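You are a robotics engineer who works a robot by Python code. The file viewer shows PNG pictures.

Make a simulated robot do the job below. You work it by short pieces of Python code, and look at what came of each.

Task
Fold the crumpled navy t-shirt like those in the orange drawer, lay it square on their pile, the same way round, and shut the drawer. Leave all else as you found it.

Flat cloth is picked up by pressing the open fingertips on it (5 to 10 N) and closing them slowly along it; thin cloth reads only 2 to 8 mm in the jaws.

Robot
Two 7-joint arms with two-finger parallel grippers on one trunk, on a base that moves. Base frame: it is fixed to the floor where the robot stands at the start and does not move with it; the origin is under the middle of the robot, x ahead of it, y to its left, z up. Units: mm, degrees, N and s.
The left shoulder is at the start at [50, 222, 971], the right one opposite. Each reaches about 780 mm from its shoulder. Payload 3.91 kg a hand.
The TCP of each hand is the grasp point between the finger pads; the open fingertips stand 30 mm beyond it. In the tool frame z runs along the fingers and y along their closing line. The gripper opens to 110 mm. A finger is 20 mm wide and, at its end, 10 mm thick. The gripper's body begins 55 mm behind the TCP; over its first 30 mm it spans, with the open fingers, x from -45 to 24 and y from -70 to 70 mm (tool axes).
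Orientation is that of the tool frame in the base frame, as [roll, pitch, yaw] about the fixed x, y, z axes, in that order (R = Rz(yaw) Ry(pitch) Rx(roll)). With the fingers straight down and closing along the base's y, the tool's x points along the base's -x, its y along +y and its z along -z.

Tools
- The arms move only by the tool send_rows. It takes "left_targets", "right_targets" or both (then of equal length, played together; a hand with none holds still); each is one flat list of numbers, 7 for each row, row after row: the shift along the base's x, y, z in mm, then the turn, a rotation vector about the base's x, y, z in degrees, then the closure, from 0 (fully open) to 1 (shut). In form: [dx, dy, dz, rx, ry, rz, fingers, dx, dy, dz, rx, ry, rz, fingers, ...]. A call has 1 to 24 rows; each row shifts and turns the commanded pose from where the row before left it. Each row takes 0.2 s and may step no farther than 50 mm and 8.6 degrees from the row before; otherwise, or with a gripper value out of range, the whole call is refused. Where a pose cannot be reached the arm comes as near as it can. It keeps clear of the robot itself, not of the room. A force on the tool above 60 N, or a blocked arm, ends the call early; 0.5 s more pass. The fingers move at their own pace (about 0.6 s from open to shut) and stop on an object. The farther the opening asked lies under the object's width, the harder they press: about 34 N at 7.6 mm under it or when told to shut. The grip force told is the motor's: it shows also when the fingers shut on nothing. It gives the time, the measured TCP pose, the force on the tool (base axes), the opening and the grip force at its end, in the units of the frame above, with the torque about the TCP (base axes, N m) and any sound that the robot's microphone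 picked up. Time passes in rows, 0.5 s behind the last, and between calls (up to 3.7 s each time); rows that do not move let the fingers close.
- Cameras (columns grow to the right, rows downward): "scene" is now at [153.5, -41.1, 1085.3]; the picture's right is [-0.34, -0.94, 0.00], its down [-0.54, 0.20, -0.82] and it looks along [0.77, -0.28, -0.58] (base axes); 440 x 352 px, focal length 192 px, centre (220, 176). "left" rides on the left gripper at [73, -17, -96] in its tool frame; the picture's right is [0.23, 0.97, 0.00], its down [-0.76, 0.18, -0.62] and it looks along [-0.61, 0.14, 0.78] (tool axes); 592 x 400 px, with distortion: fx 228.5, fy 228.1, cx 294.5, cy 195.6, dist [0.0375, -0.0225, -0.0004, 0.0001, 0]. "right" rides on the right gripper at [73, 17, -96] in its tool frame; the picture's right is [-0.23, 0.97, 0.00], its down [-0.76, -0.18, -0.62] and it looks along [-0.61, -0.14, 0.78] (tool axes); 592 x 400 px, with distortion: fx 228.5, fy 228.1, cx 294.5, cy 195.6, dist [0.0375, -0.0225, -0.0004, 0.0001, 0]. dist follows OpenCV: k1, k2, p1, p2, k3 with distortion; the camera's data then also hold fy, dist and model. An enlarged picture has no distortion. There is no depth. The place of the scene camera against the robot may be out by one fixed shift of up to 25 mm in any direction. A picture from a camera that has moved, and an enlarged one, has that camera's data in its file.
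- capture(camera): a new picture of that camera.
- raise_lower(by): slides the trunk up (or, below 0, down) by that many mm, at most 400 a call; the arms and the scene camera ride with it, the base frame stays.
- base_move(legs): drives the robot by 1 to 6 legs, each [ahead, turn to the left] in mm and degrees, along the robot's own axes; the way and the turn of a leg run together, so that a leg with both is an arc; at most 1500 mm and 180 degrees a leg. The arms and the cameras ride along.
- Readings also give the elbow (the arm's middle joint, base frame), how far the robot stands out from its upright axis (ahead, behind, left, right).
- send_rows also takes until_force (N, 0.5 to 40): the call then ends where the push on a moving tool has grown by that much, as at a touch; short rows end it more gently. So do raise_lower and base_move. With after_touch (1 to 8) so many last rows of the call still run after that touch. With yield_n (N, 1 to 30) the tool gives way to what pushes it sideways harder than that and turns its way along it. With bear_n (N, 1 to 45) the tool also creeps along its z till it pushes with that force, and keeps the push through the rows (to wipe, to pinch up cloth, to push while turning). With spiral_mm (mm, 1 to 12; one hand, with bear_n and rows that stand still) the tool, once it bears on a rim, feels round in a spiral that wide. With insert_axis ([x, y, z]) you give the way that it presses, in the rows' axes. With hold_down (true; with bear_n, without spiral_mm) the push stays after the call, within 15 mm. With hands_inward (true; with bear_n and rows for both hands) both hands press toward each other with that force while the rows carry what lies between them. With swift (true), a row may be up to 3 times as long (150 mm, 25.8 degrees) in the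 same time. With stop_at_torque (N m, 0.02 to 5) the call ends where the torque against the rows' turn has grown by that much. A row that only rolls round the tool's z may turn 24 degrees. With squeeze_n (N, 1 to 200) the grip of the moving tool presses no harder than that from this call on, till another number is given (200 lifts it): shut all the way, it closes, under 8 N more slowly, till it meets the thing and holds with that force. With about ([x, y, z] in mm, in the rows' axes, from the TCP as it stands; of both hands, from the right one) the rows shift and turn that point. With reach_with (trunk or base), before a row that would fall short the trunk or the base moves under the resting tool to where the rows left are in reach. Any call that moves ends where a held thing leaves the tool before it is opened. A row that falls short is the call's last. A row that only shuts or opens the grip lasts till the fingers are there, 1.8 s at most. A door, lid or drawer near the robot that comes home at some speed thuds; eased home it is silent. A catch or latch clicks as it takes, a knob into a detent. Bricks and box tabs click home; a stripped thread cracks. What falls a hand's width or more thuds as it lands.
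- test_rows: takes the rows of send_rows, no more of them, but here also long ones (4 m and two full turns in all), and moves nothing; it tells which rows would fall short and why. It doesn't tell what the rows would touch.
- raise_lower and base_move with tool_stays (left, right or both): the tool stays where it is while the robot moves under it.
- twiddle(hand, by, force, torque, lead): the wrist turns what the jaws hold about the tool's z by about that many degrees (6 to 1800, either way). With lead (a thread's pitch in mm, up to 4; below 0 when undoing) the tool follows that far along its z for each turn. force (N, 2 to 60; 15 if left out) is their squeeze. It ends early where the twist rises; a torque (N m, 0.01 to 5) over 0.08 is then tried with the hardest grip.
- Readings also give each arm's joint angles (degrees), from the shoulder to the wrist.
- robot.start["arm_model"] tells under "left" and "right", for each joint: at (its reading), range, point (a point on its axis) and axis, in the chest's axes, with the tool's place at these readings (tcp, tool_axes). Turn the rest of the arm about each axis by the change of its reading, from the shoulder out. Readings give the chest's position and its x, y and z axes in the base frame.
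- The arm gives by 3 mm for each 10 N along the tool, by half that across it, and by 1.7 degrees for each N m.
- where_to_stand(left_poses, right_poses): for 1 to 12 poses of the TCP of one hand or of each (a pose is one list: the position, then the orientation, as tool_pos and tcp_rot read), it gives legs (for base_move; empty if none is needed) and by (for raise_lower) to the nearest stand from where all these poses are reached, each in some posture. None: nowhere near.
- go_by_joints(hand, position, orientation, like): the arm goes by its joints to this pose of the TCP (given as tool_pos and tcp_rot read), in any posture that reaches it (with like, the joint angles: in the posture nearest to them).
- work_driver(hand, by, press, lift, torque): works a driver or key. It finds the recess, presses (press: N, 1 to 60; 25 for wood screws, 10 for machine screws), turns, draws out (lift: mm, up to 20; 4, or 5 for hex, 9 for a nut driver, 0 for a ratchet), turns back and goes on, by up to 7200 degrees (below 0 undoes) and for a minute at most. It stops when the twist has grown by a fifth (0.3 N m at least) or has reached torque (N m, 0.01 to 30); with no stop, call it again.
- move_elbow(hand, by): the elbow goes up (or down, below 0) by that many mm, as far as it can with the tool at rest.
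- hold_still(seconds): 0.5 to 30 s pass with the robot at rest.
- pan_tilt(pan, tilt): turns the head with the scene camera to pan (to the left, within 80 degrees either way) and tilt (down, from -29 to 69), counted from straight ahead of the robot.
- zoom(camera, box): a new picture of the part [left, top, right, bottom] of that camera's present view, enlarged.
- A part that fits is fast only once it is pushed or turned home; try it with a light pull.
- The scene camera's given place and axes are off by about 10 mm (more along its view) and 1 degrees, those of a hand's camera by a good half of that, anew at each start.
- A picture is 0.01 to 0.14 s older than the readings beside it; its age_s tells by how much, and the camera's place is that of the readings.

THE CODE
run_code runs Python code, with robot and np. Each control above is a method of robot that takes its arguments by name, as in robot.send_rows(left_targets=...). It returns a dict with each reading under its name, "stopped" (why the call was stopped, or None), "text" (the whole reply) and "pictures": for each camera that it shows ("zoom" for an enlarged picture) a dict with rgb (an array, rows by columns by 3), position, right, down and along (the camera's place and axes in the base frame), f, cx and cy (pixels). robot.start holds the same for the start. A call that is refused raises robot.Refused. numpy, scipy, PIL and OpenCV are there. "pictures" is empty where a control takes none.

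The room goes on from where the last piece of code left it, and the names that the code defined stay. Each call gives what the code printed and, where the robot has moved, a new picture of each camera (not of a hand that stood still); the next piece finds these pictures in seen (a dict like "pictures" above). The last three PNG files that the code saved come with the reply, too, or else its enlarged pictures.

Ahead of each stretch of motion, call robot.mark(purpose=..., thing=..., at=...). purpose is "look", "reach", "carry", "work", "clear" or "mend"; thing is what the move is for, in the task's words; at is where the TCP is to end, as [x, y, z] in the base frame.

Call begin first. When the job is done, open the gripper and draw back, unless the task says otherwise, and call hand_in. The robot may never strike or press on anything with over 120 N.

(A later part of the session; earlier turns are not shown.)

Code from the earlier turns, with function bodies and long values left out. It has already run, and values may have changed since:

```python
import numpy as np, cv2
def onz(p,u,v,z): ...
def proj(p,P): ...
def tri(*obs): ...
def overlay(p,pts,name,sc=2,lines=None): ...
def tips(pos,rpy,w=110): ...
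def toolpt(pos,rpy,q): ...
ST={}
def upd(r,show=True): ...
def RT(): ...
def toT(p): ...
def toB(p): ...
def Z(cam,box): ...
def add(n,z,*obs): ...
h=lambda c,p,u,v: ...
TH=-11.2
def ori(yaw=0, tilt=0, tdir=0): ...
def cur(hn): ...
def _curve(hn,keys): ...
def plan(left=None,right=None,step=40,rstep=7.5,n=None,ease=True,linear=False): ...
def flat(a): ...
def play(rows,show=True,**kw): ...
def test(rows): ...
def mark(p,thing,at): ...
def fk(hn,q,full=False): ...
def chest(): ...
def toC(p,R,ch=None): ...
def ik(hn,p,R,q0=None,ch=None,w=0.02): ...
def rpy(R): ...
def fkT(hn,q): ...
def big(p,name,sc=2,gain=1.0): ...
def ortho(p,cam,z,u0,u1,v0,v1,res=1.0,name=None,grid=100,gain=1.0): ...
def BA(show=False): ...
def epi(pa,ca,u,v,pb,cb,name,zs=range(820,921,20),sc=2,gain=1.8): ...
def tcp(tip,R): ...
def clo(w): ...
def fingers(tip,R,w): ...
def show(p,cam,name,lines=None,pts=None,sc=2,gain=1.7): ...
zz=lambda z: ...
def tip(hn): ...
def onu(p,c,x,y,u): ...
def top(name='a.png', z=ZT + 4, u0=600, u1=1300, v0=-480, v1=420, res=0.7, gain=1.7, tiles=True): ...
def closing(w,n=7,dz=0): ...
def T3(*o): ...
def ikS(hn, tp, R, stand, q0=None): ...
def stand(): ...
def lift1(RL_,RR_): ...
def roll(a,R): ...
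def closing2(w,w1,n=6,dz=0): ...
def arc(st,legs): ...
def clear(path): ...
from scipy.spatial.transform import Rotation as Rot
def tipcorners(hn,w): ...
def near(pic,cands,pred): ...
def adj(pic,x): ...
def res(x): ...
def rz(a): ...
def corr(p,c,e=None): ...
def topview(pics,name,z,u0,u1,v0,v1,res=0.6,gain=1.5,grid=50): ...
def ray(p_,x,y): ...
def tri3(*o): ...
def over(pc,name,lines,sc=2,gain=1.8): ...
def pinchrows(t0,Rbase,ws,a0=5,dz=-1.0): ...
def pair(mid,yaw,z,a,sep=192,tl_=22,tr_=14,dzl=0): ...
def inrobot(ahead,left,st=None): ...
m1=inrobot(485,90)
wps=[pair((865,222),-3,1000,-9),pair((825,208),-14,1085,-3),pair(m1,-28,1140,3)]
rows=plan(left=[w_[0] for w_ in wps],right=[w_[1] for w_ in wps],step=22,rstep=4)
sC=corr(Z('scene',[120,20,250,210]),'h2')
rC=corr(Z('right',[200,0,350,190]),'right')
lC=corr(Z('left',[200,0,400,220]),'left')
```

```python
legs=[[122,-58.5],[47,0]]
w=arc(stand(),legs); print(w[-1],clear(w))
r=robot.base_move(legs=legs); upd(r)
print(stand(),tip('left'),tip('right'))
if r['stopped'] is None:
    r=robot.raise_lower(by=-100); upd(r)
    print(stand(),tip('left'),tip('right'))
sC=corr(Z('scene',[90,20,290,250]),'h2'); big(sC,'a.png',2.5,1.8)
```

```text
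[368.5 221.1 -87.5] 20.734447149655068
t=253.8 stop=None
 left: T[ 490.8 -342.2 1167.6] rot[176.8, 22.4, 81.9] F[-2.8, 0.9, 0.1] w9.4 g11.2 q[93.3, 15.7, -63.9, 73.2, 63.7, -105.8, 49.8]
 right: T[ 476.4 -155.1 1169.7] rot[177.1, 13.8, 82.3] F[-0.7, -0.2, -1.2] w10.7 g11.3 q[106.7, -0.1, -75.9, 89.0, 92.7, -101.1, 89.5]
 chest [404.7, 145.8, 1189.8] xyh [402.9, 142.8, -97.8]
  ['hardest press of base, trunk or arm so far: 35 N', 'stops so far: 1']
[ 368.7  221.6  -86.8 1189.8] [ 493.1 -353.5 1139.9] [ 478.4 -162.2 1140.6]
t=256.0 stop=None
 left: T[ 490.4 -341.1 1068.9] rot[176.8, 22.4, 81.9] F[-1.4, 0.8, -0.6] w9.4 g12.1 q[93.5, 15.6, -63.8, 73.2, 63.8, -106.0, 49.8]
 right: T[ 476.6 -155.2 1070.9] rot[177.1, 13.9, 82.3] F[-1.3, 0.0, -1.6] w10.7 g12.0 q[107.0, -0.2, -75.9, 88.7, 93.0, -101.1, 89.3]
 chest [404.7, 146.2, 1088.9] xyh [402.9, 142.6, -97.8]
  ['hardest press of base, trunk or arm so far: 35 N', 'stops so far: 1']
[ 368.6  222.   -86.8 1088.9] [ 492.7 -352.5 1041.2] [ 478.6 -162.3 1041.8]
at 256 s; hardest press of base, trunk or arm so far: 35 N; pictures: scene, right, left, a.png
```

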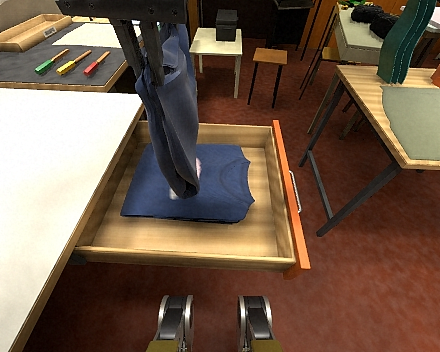

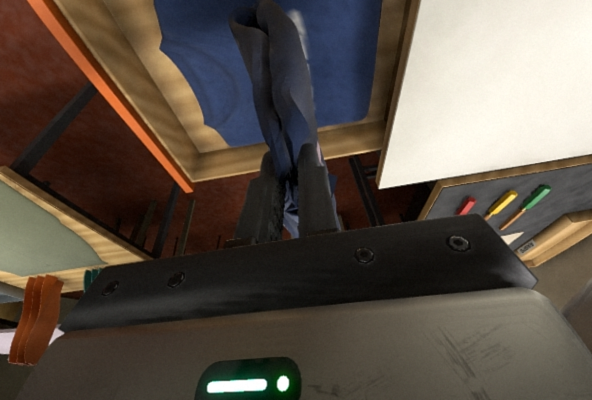

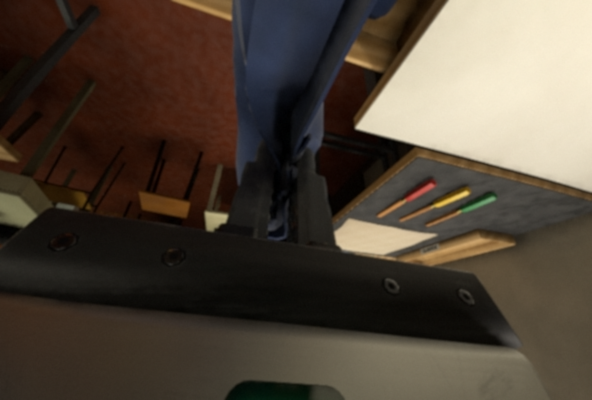

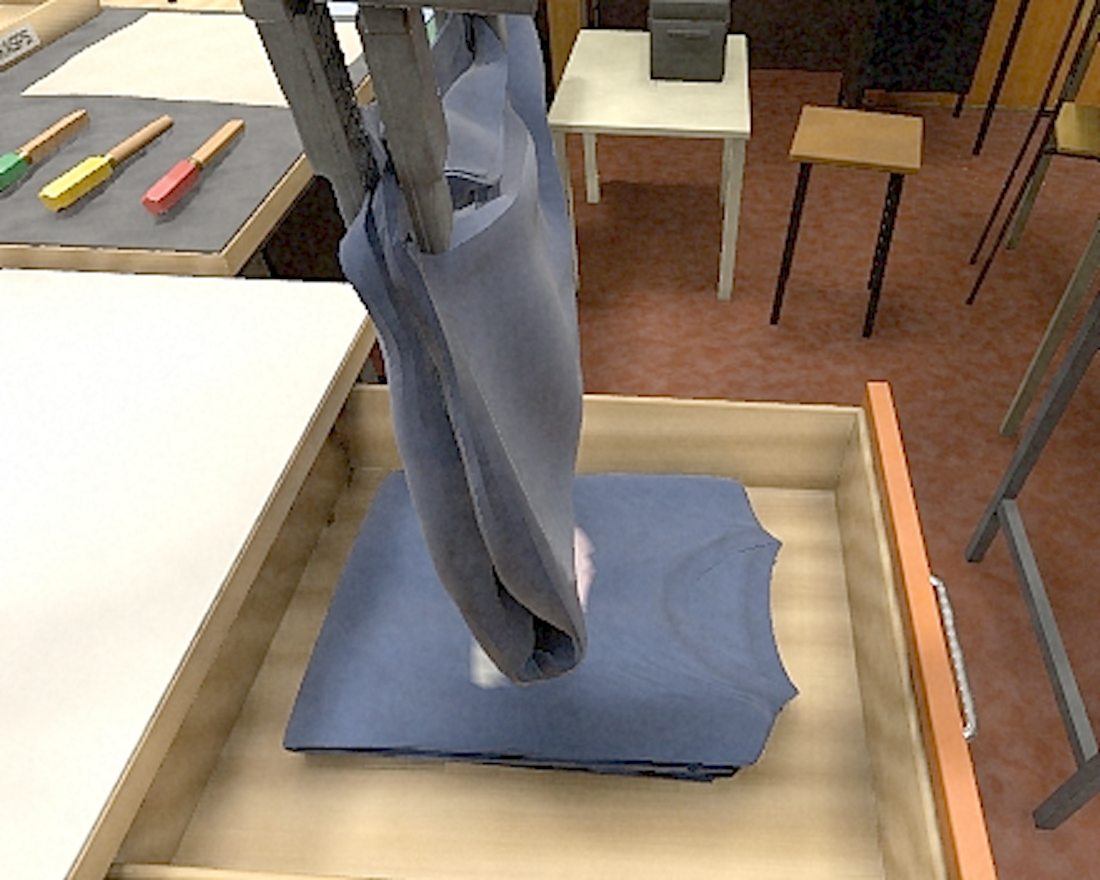

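```python
def onv(p_,x,y,sc,v):
    c,d=ray(p_,(x+.5)/sc-.5,(y+.5)/sc-.5); c=toT(c); d=toT(d); return np.round(c+d*(v-c[1])/d[1])
for xy in ((342,255),(385,380),(410,490),(440,580),(490,665),(525,685),(560,678),(585,645),(560,570),(520,470)):
    print(xy,onv(sC,*xy,2.5,-128),onv(sC,*xy,2.5,-160))
rC=corr(Z('right',[150,0,400,200]),'right'); big(rC,'b.png',2,2.2)
topview([sC],'a.png',716,220,700,-450,-40)
```

```text
(342, 255) [ 485. -128. 1049.] [ 501. -160. 1032.]
(385, 380) [ 485. -128. 1002.] [ 501. -160.  978.]
(410, 490) [ 490. -128.  945.] [ 507. -160.  913.]
(440, 580) [ 491. -128.  884.] [ 508. -160.  843.]
(490, 665) [ 479. -128.  807.] [ 494. -160.  755.]
(525, 685) [ 461. -128.  786.] [ 474. -160.  732.]
(560, 678) [ 439. -128.  797.] [ 449. -160.  744.]
(585, 645) [ 422. -128.  833.] [ 429. -160.  785.]
(560, 570) [ 430. -128.  897.] [ 438. -160.  858.]
(520, 470) [ 440. -128.  960.] [ 450. -160.  931.]
at 256 s; hardest press of base, trunk or arm so far: 35 N; pictures: b.png, a.png
```

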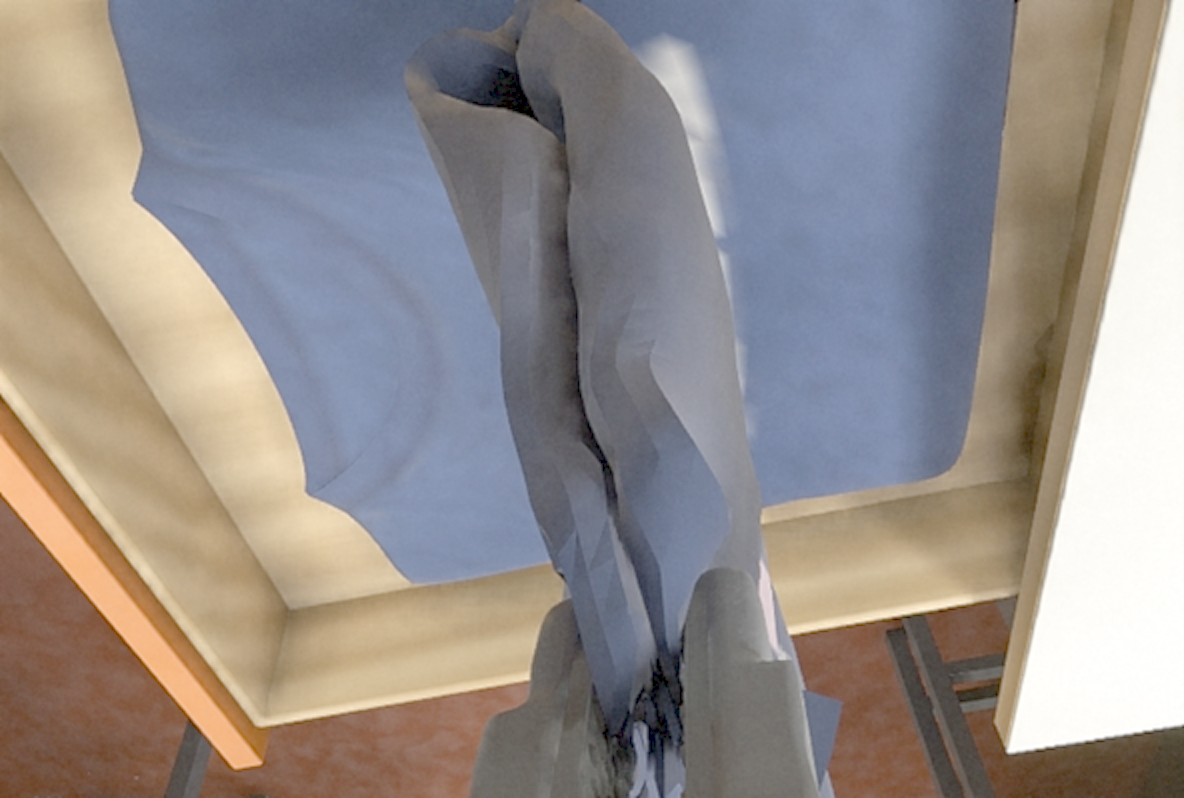

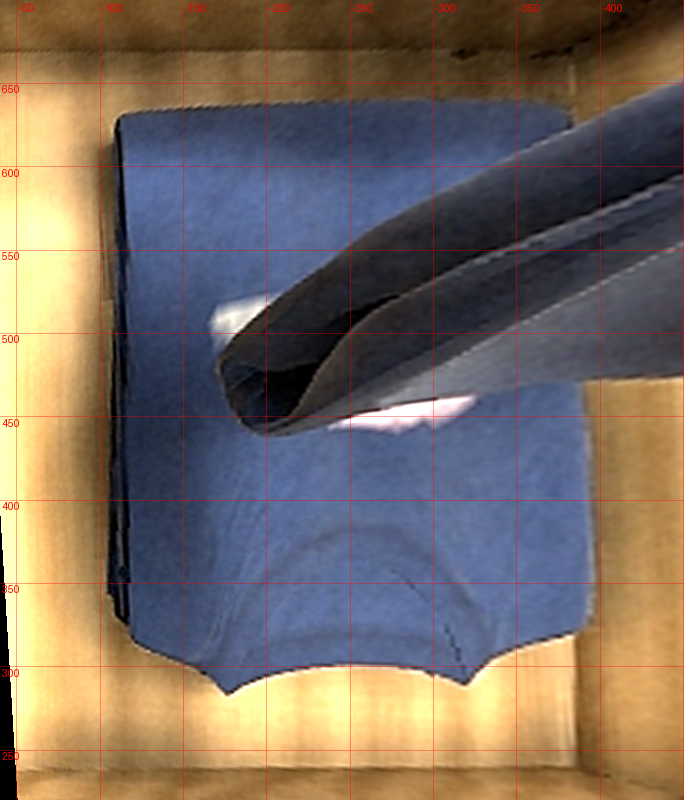

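```python
def rows_from(seq):
    out={'left':[],'right':[]}; prev={'left':cur('left'),'right':cur('right')}
    for L_,R_ in seq:
        for hn,(p_,R__,g_) in (('left',L_),('right',R_)):
            pp,Rp=prev[hn]; out[hn].append(np.r_[toB(p_)-toB(pp),np.degrees((Rot.from_euler('z',TH,degrees=True)*R__*Rp.inv()*Rot.from_euler('z',-TH,degrees=True)).as_rotvec()),g_]); prev[hn]=(p_,R__)
    return {k:np.array(v_) for k,v_ in out.items()}
path=[(505,1040,6,-86.3,-257),(540,1036,10,-87,-256),(580,1030,14,-87.7,-255),(618,1022,18,-88.3,-254),(642,1012,21,-88.5,-253),(638,996,22,-88.5,-253),(612,976,22,-88.5,-253),(579,952,22,-88.5,-253),(546,925,22,-88.5,-253),(515,897,22,-88.5,-253),(494,877,22,-88.5,-253),(486,869,22,-88.5,-253)]
seq=[pair((u,v),yw,z,a_) for u,z,a_,yw,v in path]
chk=plan(left=[seq[0][0]],right=[seq[0][1]],n=1); rows=rows_from(seq)
print(np.round(chk['left'],1),np.round(rows['left'][0],1))
```

```text
[[16.7 -4.  -1.2  0.  -3.1 -0.6  1. ]] [16.7 -4.  -1.2  0.  -3.1 -0.6  1. ]
at 256 s; hardest press of base, trunk or arm so far: 35 N; pictures: none, as the robot has not moved
```

```python
test(rows)
mark('carry','navy t-shirt',seq[-1][1][0])
r=play(rows)
print(tip('left'),tip('right'))
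sC=corr(Z('scene',[80,90,280,250]),'h2'); big(sC,'a.png',2.5,1.8)
rC=corr(Z('right',[200,0,480,220]),'right'); big(rC,'b.png',2,2.0)
topview([sC],'c.png',730,220,700,-450,-40)
```

```text
12 rows: every row is in reach
t=260.3 stop=None
 left: T[ 477.8 -338.7  894.4] rot[156.5, 20.2, 71.5] F[-0.2, -0.7, -0.7] w9.2 g11.1 q[90.7, 11.2, -97.2, 74.5, 63.0, -91.4, 58.3]
 right: T[ 472.9 -149.5  895.5] rot[157.4, 13.0, 74.9] F[0.1, -0.5, -0.7] w10.5 g11.2 q[85.9, 13.5, -90.5, 110.4, 67.7, -71.2, 104.3]
 chest [404.8, 146.1, 1088.9] xyh [402.9, 142.6, -97.8]
  ["left joints allow a turn about the tool's z of: [230.0, -130.0]", "right joints allow a turn about the tool's z of: [110.0, -280.0]", 'hardest press of base, trunk or arm so far: 35 N', 'stops so far: 1']
[ 488.5 -349.7  868.6] [ 484.  -156.5  868.5]
at 260 s; hardest press of base, trunk or arm so far: 35 N; pictures: scene, right, left, a.png, b.png, c.png
```

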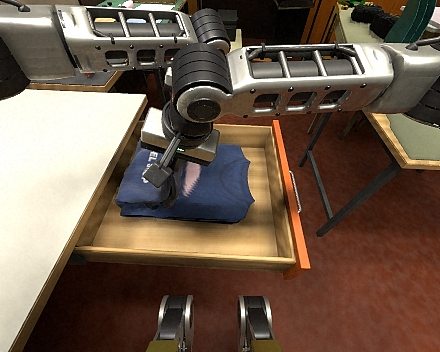

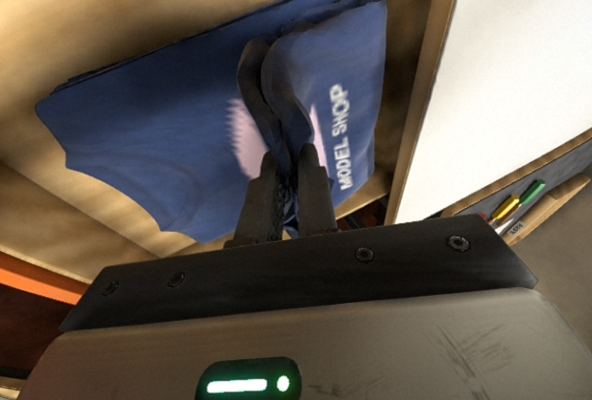

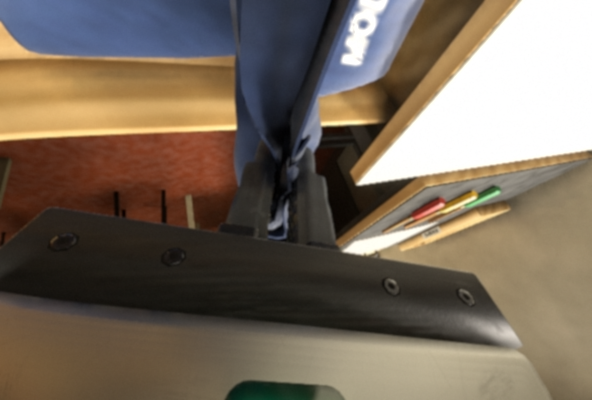

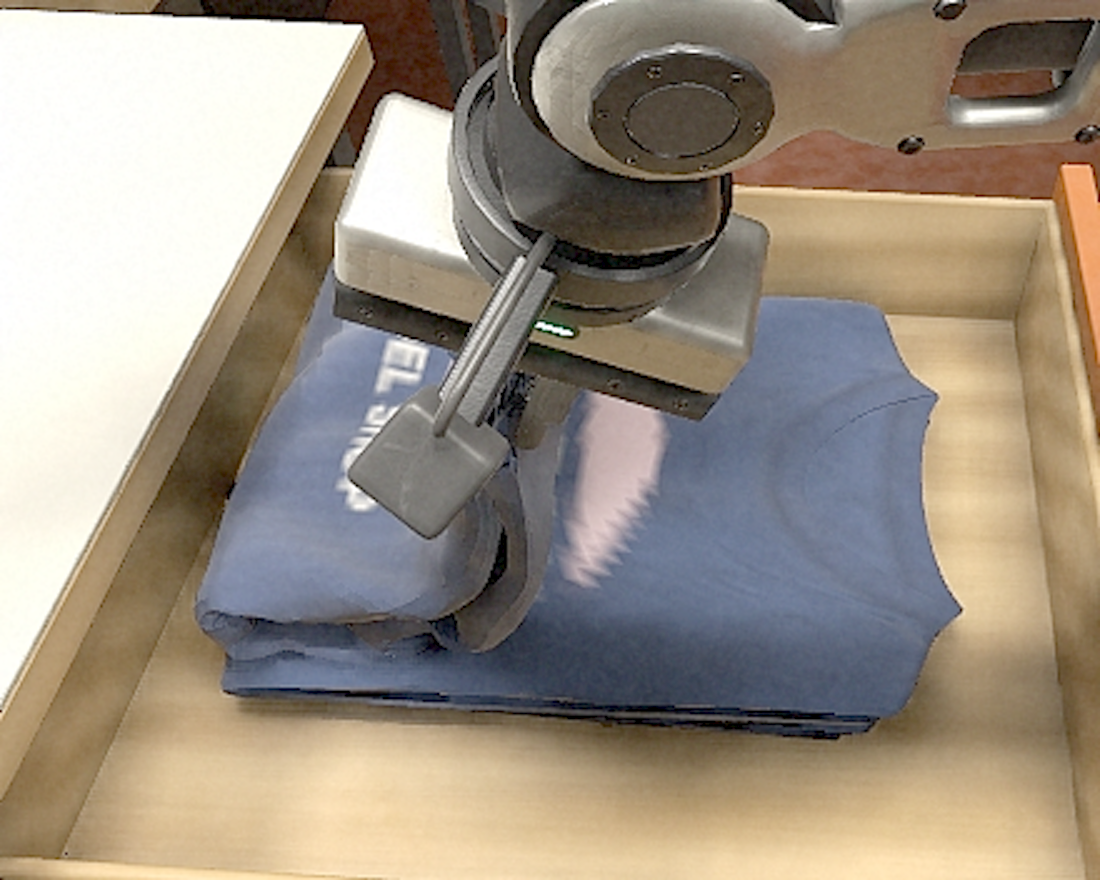

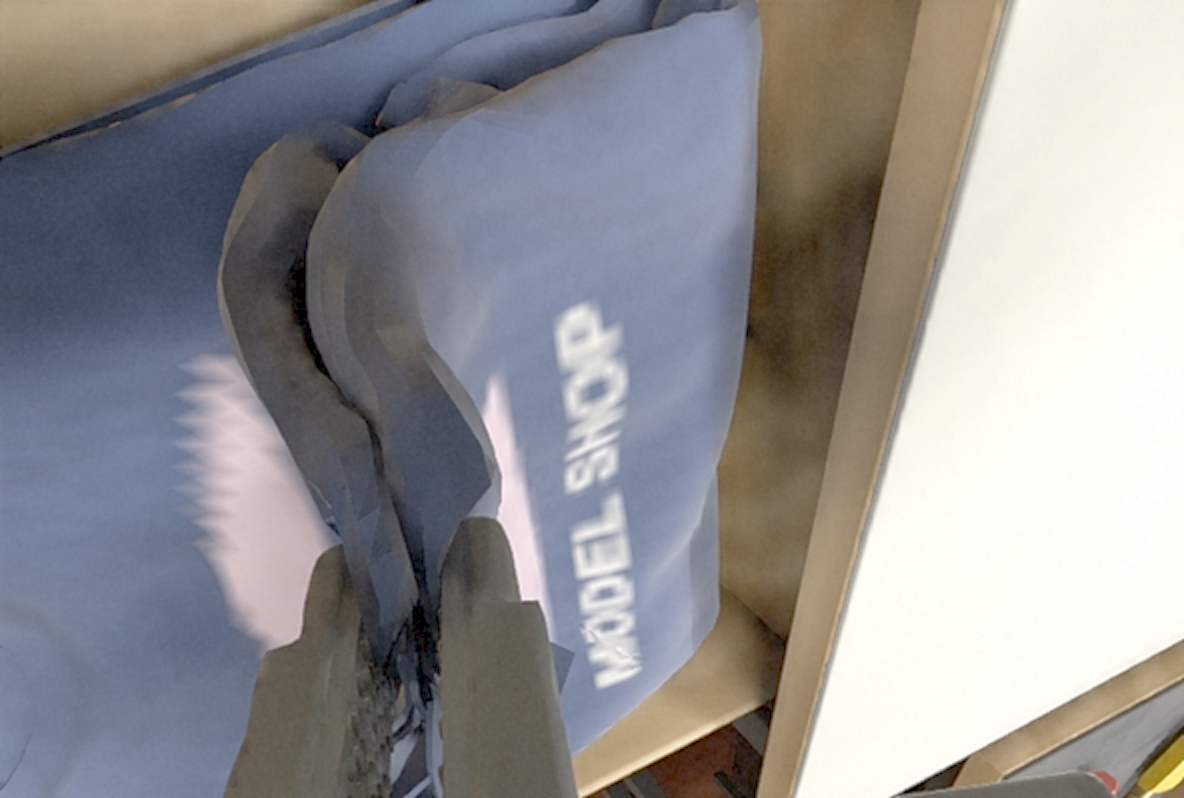

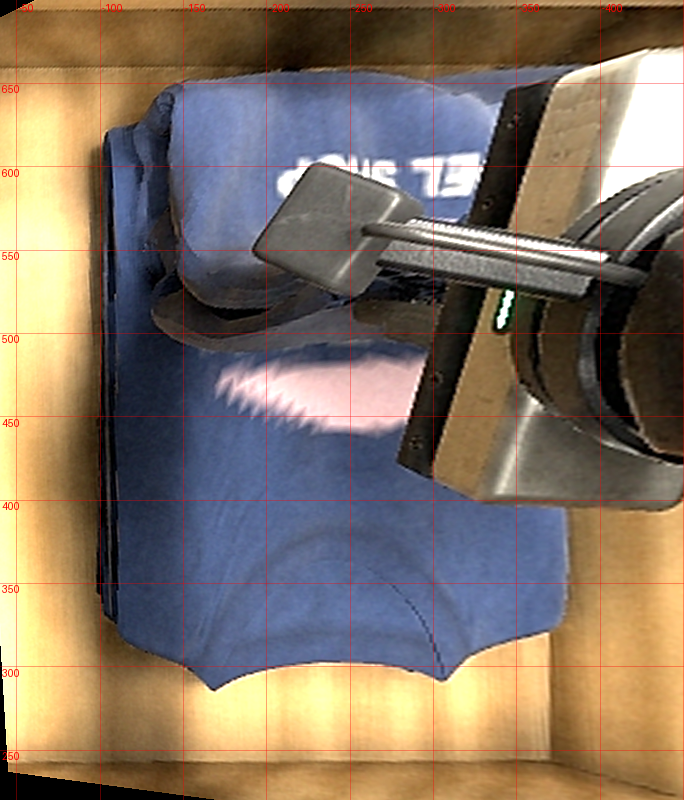

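```python
lC=corr(Z('left',[200,0,460,160]),'left'); big(lC,'a.png',2,1.8)
rD=corr(Z('right',[290,0,420,110]),'right'); big(rD,'b.png',2,2.0)
sD=corr(Z('scene',[105,160,195,230]),'h2'); big(sD,'c.png',2.5,2.0)
```

```text
at 260 s; hardest press of base, trunk or arm so far: 35 N; pictures: a.png, b.png, c.png
```

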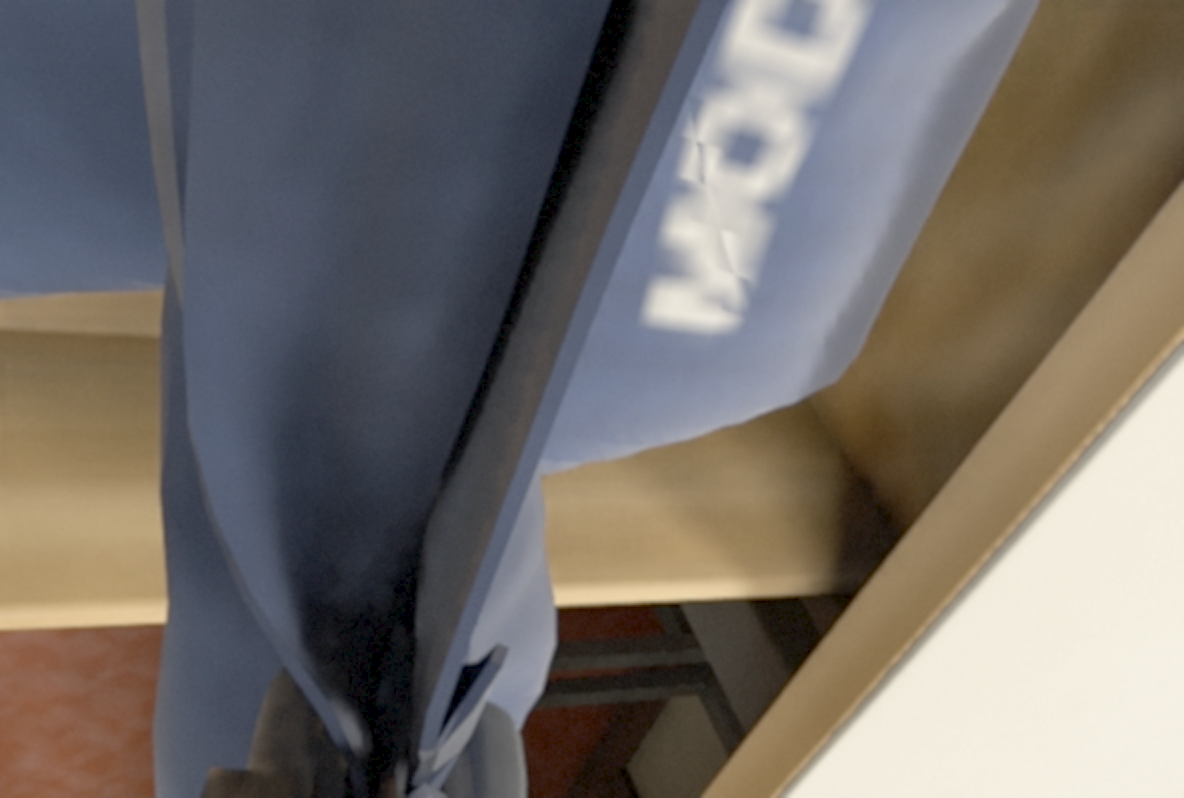

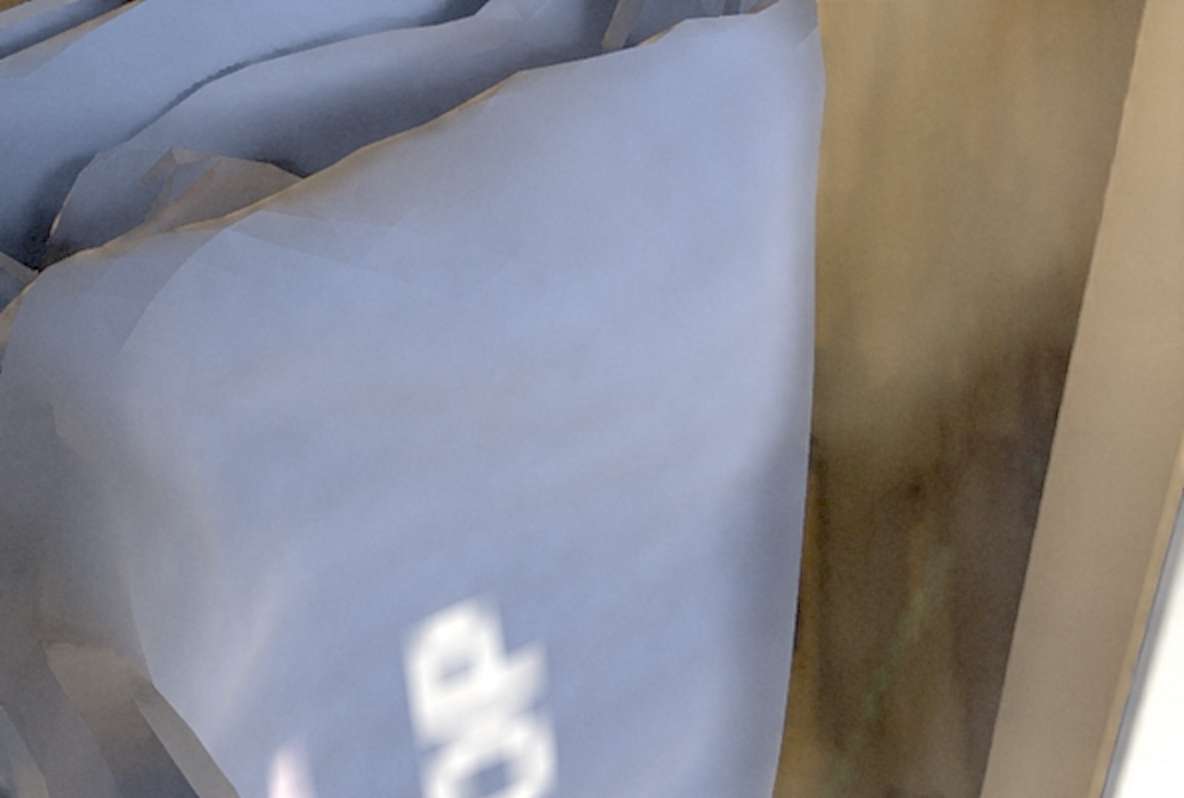

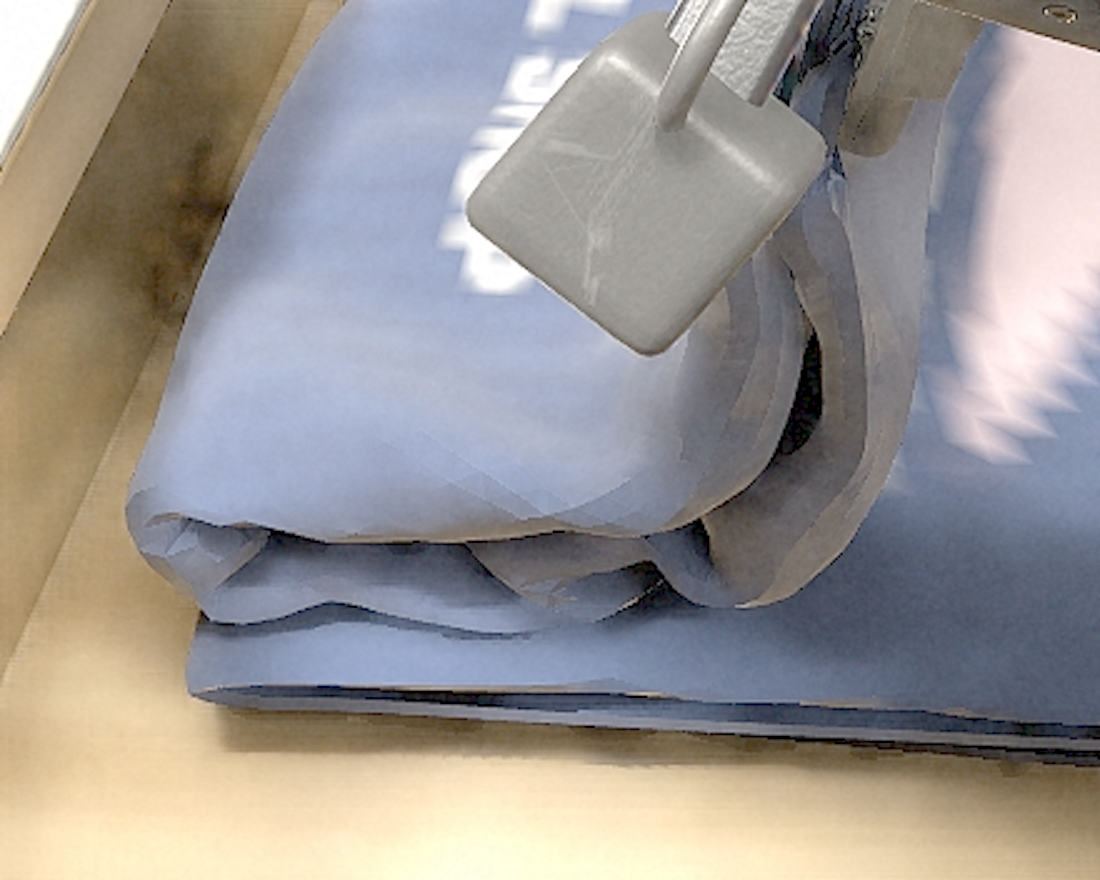

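```python
print('P top',tri3((sD,468,292,2.5),(rD,490,596,2)))
print('near corner top',tri3((sD,150,500,2.5),(rD,800,15,2)))
print('near side top',tri3((sD,328,541,2.5),(rD,520,72,2)))
print('near side low',tri3((sD,520,633,2.5),(rD,185,90,2)))
print('M',tri3((lC,738,332,2),(rC,640,675,2)),tri3((lC,645,322,2),(rC,598,686,2)))
print('far corner',tri3((lC,848,368,2),(rC,716,622,2)))
for z in (735,750):
    print(z,[np.round(toT(onz(rC,x/2,y/2,z))) for x,y in ((760,30),(745,350),(720,480),(718,620),(650,695),(580,750))])
    print(z,[np.round(toT(onz(lC,x/2,y/2,z))) for x,y in ((1035,5),(848,368),(700,435),(545,472))])
```

```text
P top (array([ 573.9, -176.6,  774.8]), [2.4, 2.4])
near corner top (array([ 626. , -129.4,  764.2]), [1.9, 1.9])
near side top (array([ 594.3, -128.2,  752.7]), [1.6, 1.6])
near side low (array([ 565.8, -128.1,  715.8]), [1.4, 1.4])
M (array([ 588.9, -350.3,  775.9]), [0.7, 0.7]) (array([ 572. , -353.8,  768.8]), [0.8, 0.8])
far corner (array([ 646.3, -373.3,  752. ]), [1.2, 1.2])
735 [array([ 656., -146.,  735.]), array([ 662., -247.,  735.]), array([ 656., -305.,  735.]), array([ 664., -399.,  735.]), array([ 623., -434.,  735.]), array([ 578., -452.,  735.])]
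735 [array([ 653., -305.,  735.]), array([ 662., -384.,  735.]), array([ 627., -405.,  735.]), array([ 584., -417.,  735.])]
750 [array([ 643., -141.,  750.]), array([ 650., -235.,  750.]), array([ 644., -290.,  750.]), array([ 651., -377.,  750.]), array([ 613., -410.,  750.]), array([ 571., -428.,  750.])]
750 [array([ 638., -301.,  750.]), array([ 647., -374.,  750.]), array([ 614., -394.,  750.]), array([ 574., -405.,  750.])]
at 260 s; hardest press of base, trunk or arm so far: 35 N; pictures: none, as the robot has not moved
```

```python
path=[(474,856,22,-88.5,-253),(452,832,23,-88.5,-253.5),(430,808,24,-88.5,-254),(410,786,25,-88.5,-254.5),(393,767,25,-88.5,-255),(379,752,25,-88.5,-255),(369,743,25,-88.5,-255),(364,740,25,-88.5,-255)]
seq=[pair((u,v),yw,z,a_) for u,z,a_,yw,v in path]; rows=rows_from(seq)
test(rows)
mark('carry','navy t-shirt',seq[-1][1][0])
r=play(rows)
print(tip('left'),tip('right'))
sC=corr(Z('scene',[100,125,270,240]),'h2'); big(sC,'a.png',2.5,1.8)
rC=corr(Z('right',[220,0,520,220]),'right'); big(rC,'b.png',2,2.0)
lC=corr(Z('left',[200,0,520,220]),'left'); big(lC,'c.png',2,2.0)
```

```text
8 rows: every row is in reach
t=262.4 stop=None
 left: T[ 355.2 -339.5  765. ] rot[152.9, 20.1, 70.6] F[-0.4, 0.1, 2.5] w9.9 g12.8 q[73.2, -22.7, -103.7, 28.3, 55.2, -80.2, 54.5]
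 right: T[ 348.9 -152.3  766.9] rot[154.1, 12.5, 74.3] F[1.8, -0.6, 0.6] w10.9 g12.2 q[71.2, 38.8, -102.0, 118.7, 49.6, -52.0, 96.1]
 chest [404.9, 146.3, 1089.4] xyh [402.9, 142.6, -97.8]
  ["left joints allow a turn about the tool's z of: [230.0, -120.0]", "right joints allow a turn about the tool's z of: [140.0, -320.0]", 'hardest press of base, trunk or arm so far: 35 N', 'stops so far: 1']
[ 367.4 -350.5  739.9] [ 361.5 -159.2  740.6]
at 263 s; hardest press of base, trunk or arm so far: 35 N; pictures: scene, right, left, a.png, b.png, c.png
```

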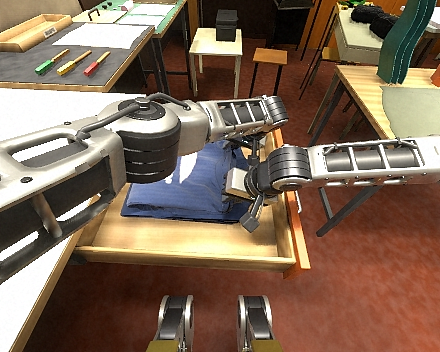

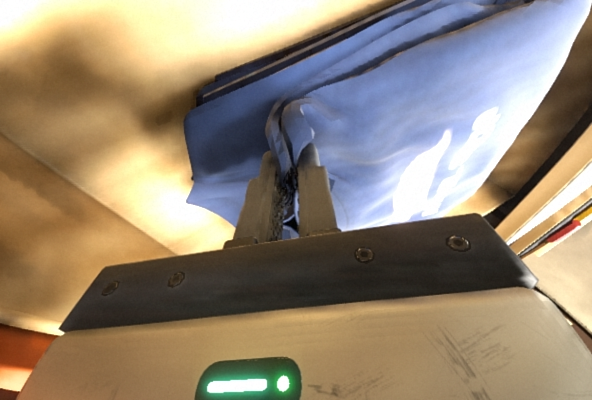

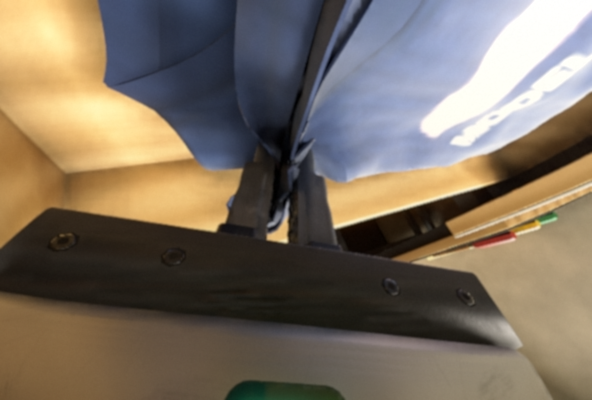

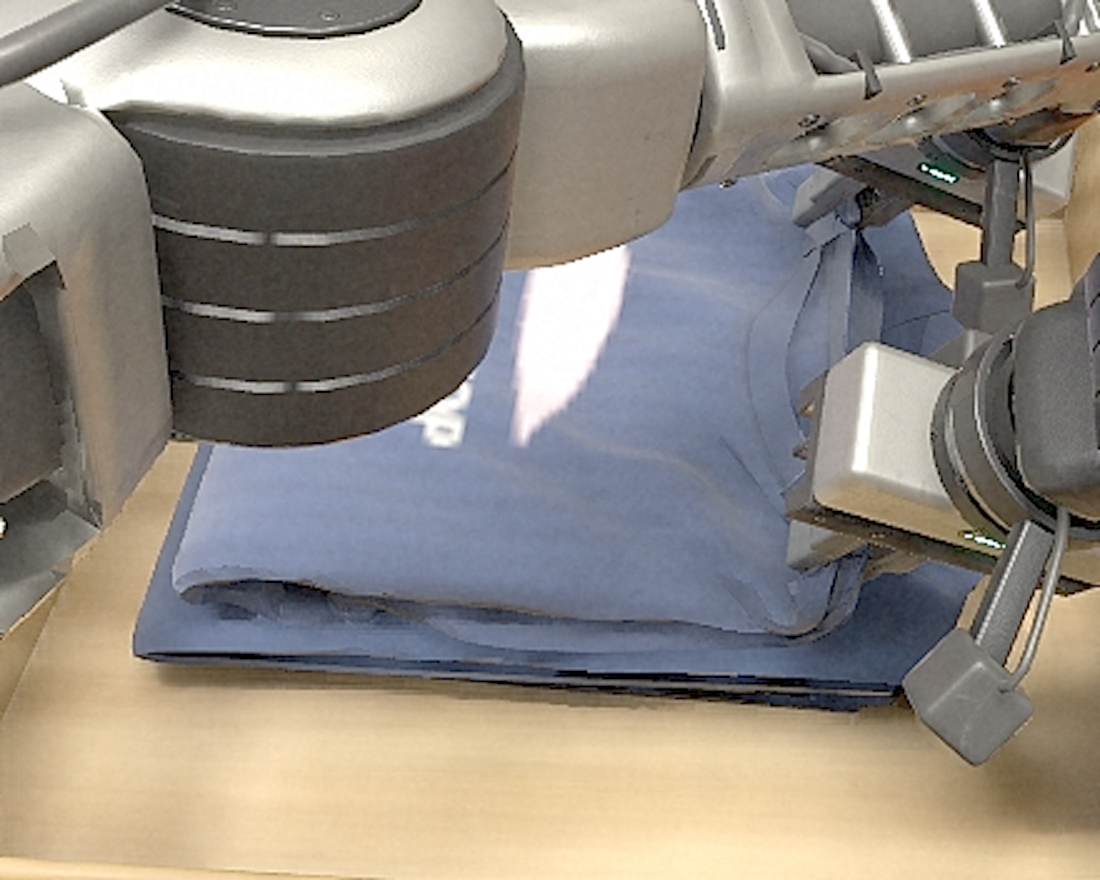

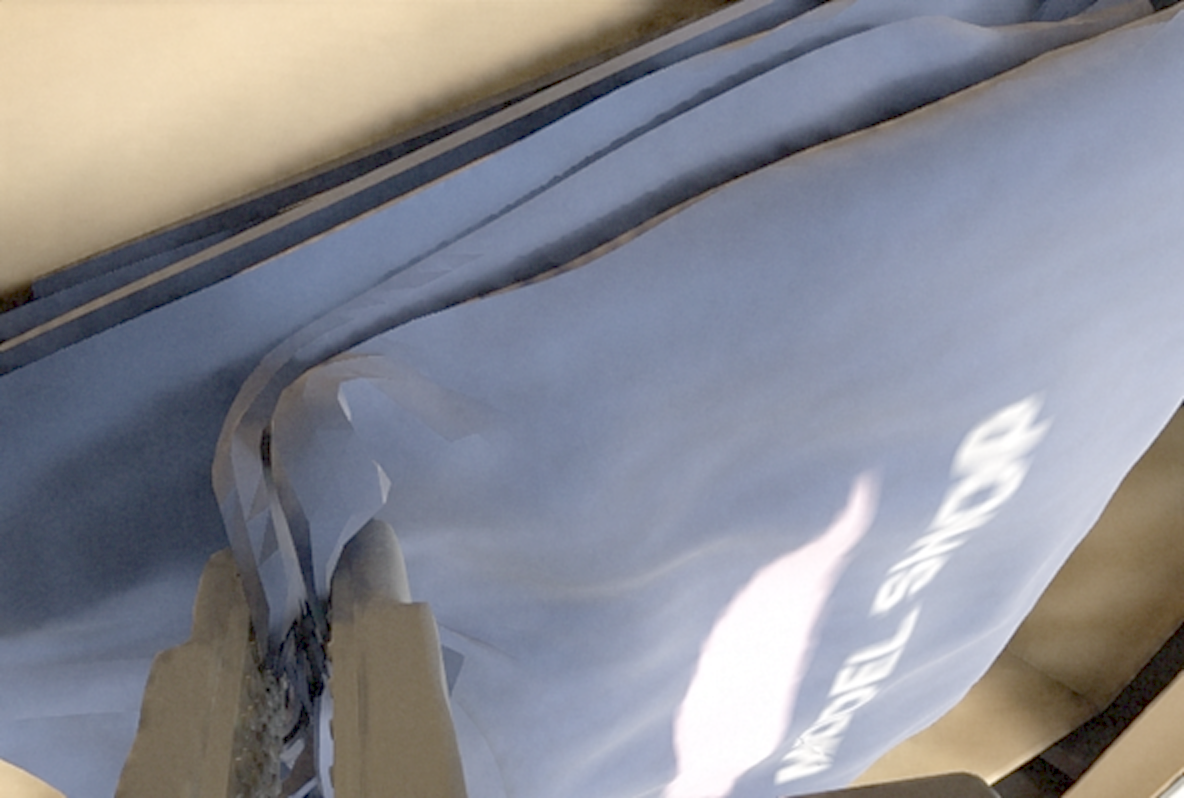

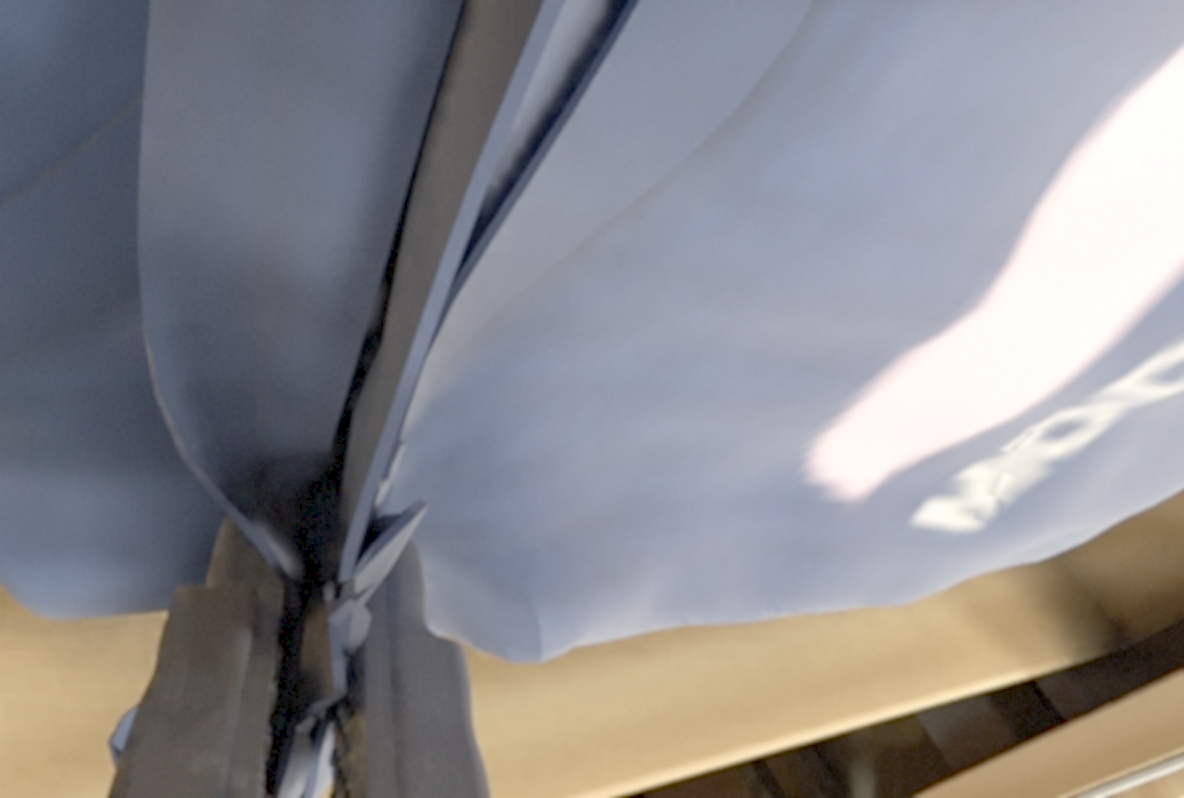

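```python
print('P top',tri3((sC,432,445,2.5),(rC,1035,398,2)))
print('pink tip',tri3((sC,520,445,2.5),(rC,872,470,2)))
print('M',tri3((lC,968,532,2),(rC,815,772,2)),tri3((lC,912,522,2),(rC,779,783,2)))
print('side',tri3((sC,795,636,2.5),(rC,335,358,2)))
for z in (735,745):
    print(z,'near',[np.round(toT(onz(sC,x/2.5,y/2.5,z))) for x,y in ((173,580),(210,450),(300,585),(500,605),(700,630))])
    print(z,'far L',[np.round(toT(onz(lC,x/2,y/2,z))) for x,y in ((540,660),(700,625),(900,603),(1050,555),(1180,490))])
    print(z,'far R',[np.round(toT(onz(rC,x/2,y/2,z))) for x,y in ((1182,400),(1085,530),(975,690),(860,780))])
print('pile',[np.round(toT(onz(sC,x/2.5,y/2.5,716))) for x,y in ((133,650),(198,445))])
topview([sC],'a.png',738,220,700,-450,-40)
```

```text
P top (array([ 517.1, -184.5,  765.1]), [0.1, 0.1])
pink tip (array([ 484.7, -191.3,  757.3]), [0.8, 0.8])
M (array([ 529.3, -353.5,  753.3]), [0.1, 0.1]) (array([ 516.4, -354.9,  748.4]), [1.1, 1.1])
side (array([ 368.9, -114.1,  756.6]), [0.1, 0.1])
735 near [array([ 614., -133.,  735.]), array([ 620., -196.,  735.]), array([ 564., -135.,  735.]), array([ 484., -131.,  735.]), array([ 405., -125.,  735.])]
735 far L [array([ 449., -416.,  735.]), array([ 505., -414.,  735.]), array([ 611., -429.,  735.]), array([ 677., -414.,  735.]), array([ 702., -383.,  735.])]
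735 far R [array([ 686., -278.,  735.]), array([ 679., -333.,  735.]), array([ 678., -435.,  735.]), array([ 615., -462.,  735.])]
745 near [array([ 609., -128.,  745.]), array([ 615., -189.,  745.]), array([ 560., -129.,  745.]), array([ 481., -126.,  745.]), array([ 404., -120.,  745.])]
745 far L [array([ 433., -394.,  745.]), array([ 482., -393.,  745.]), array([ 575., -406.,  745.]), array([ 632., -393.,  745.]), array([ 655., -365.,  745.])]
745 far R [array([ 654., -259.,  745.]), array([ 647., -308.,  745.]), array([ 646., -401.,  745.]), array([ 590., -425.,  745.])]
pile [array([ 629., -112.,  716.]), array([ 637., -211.,  716.])]
at 263 s; hardest press of base, trunk or arm so far: 35 N; pictures: a.png
```

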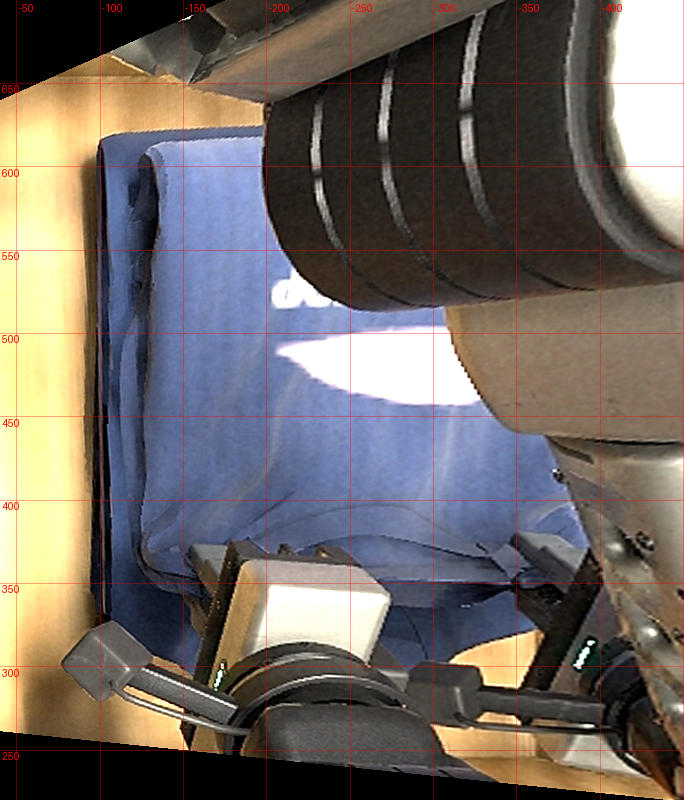

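```python
def pairw(upad,zpad,a_,w_,v=-255,**k):
    ar=np.radians(a_); L_,R_=pair((upad-w_/2*np.cos(ar),v),-88.5,zpad-w_/2*np.sin(ar),a_,**k)
    return (L_[0],L_[1],clo(w_)),(R_[0],R_[1],clo(w_))
st_=[(367,739,21,24),(365,737,16,38),(362,736,11,50),(357,735,7,56)]
seq=[pairw(*x,dzl=1.3) for x in st_]; rows=rows_from(seq)
for h in rows: rows[h][:,6]=[clo(16),clo(30),clo(44),clo(56)]
print(np.round(rows['left'],1)); test(rows)
mark('clear','navy t-shirt',seq[-1][1][0])
r=play(rows)
print(tip('left'),tip('right'))
sC=corr(Z('scene',[180,125,280,240]),'h2'); big(sC,'a.png',2.5,1.8)
rC=corr(Z('right',[200,40,420,235]),'right'); big(rC,'b.png',2,1.7)
lC=corr(Z('left',[170,0,420,235]),'left'); big(lC,'c.png',2,1.7)
```

```text
[[-7.1  0.9 -3.   1.   4.2 -0.1  0.9]
 [-6.6  1.4 -2.2  0.8  4.9 -0.   0.7]
 [-6.8  1.4  0.   0.8  4.9  0.   0.6]
 [-6.2  1.3  0.7  0.7  3.9  0.   0.5]]
4 rows: every row is in reach
t=264.0 stop=None
 left: T[ 327.7 -340.1  760.1] rot[172.5, 21.9, 77.7] F[0.4, 0.0, 0.7] w55.9 g0.3 q[74.2, -13.4, -98.5, 42.6, 59.3, -70.3, 62.2]
 right: T[ 322.6 -151.8  760.8] rot[173.1, 14.0, 78.8] F[1.8, 0.2, -0.7] w56.3 g1.2 q[76.6, 32.1, -105.9, 117.4, 53.4, -69.7, 96.7]
 chest [404.8, 146.3, 1089.3] xyh [402.9, 142.6, -97.8]
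  ["left joints allow a turn about the tool's z of: [230.0, -120.0]", "right joints allow a turn about the tool's z of: [140.0, -300.0]", 'hardest press of base, trunk or arm so far: 35 N', 'stops so far: 1']
[ 331.4 -351.3  732.5] [ 326.2 -159.   731.9]
at 264 s; hardest press of base, trunk or arm so far: 35 N; pictures: scene, right, left, a.png, b.png, c.png
```

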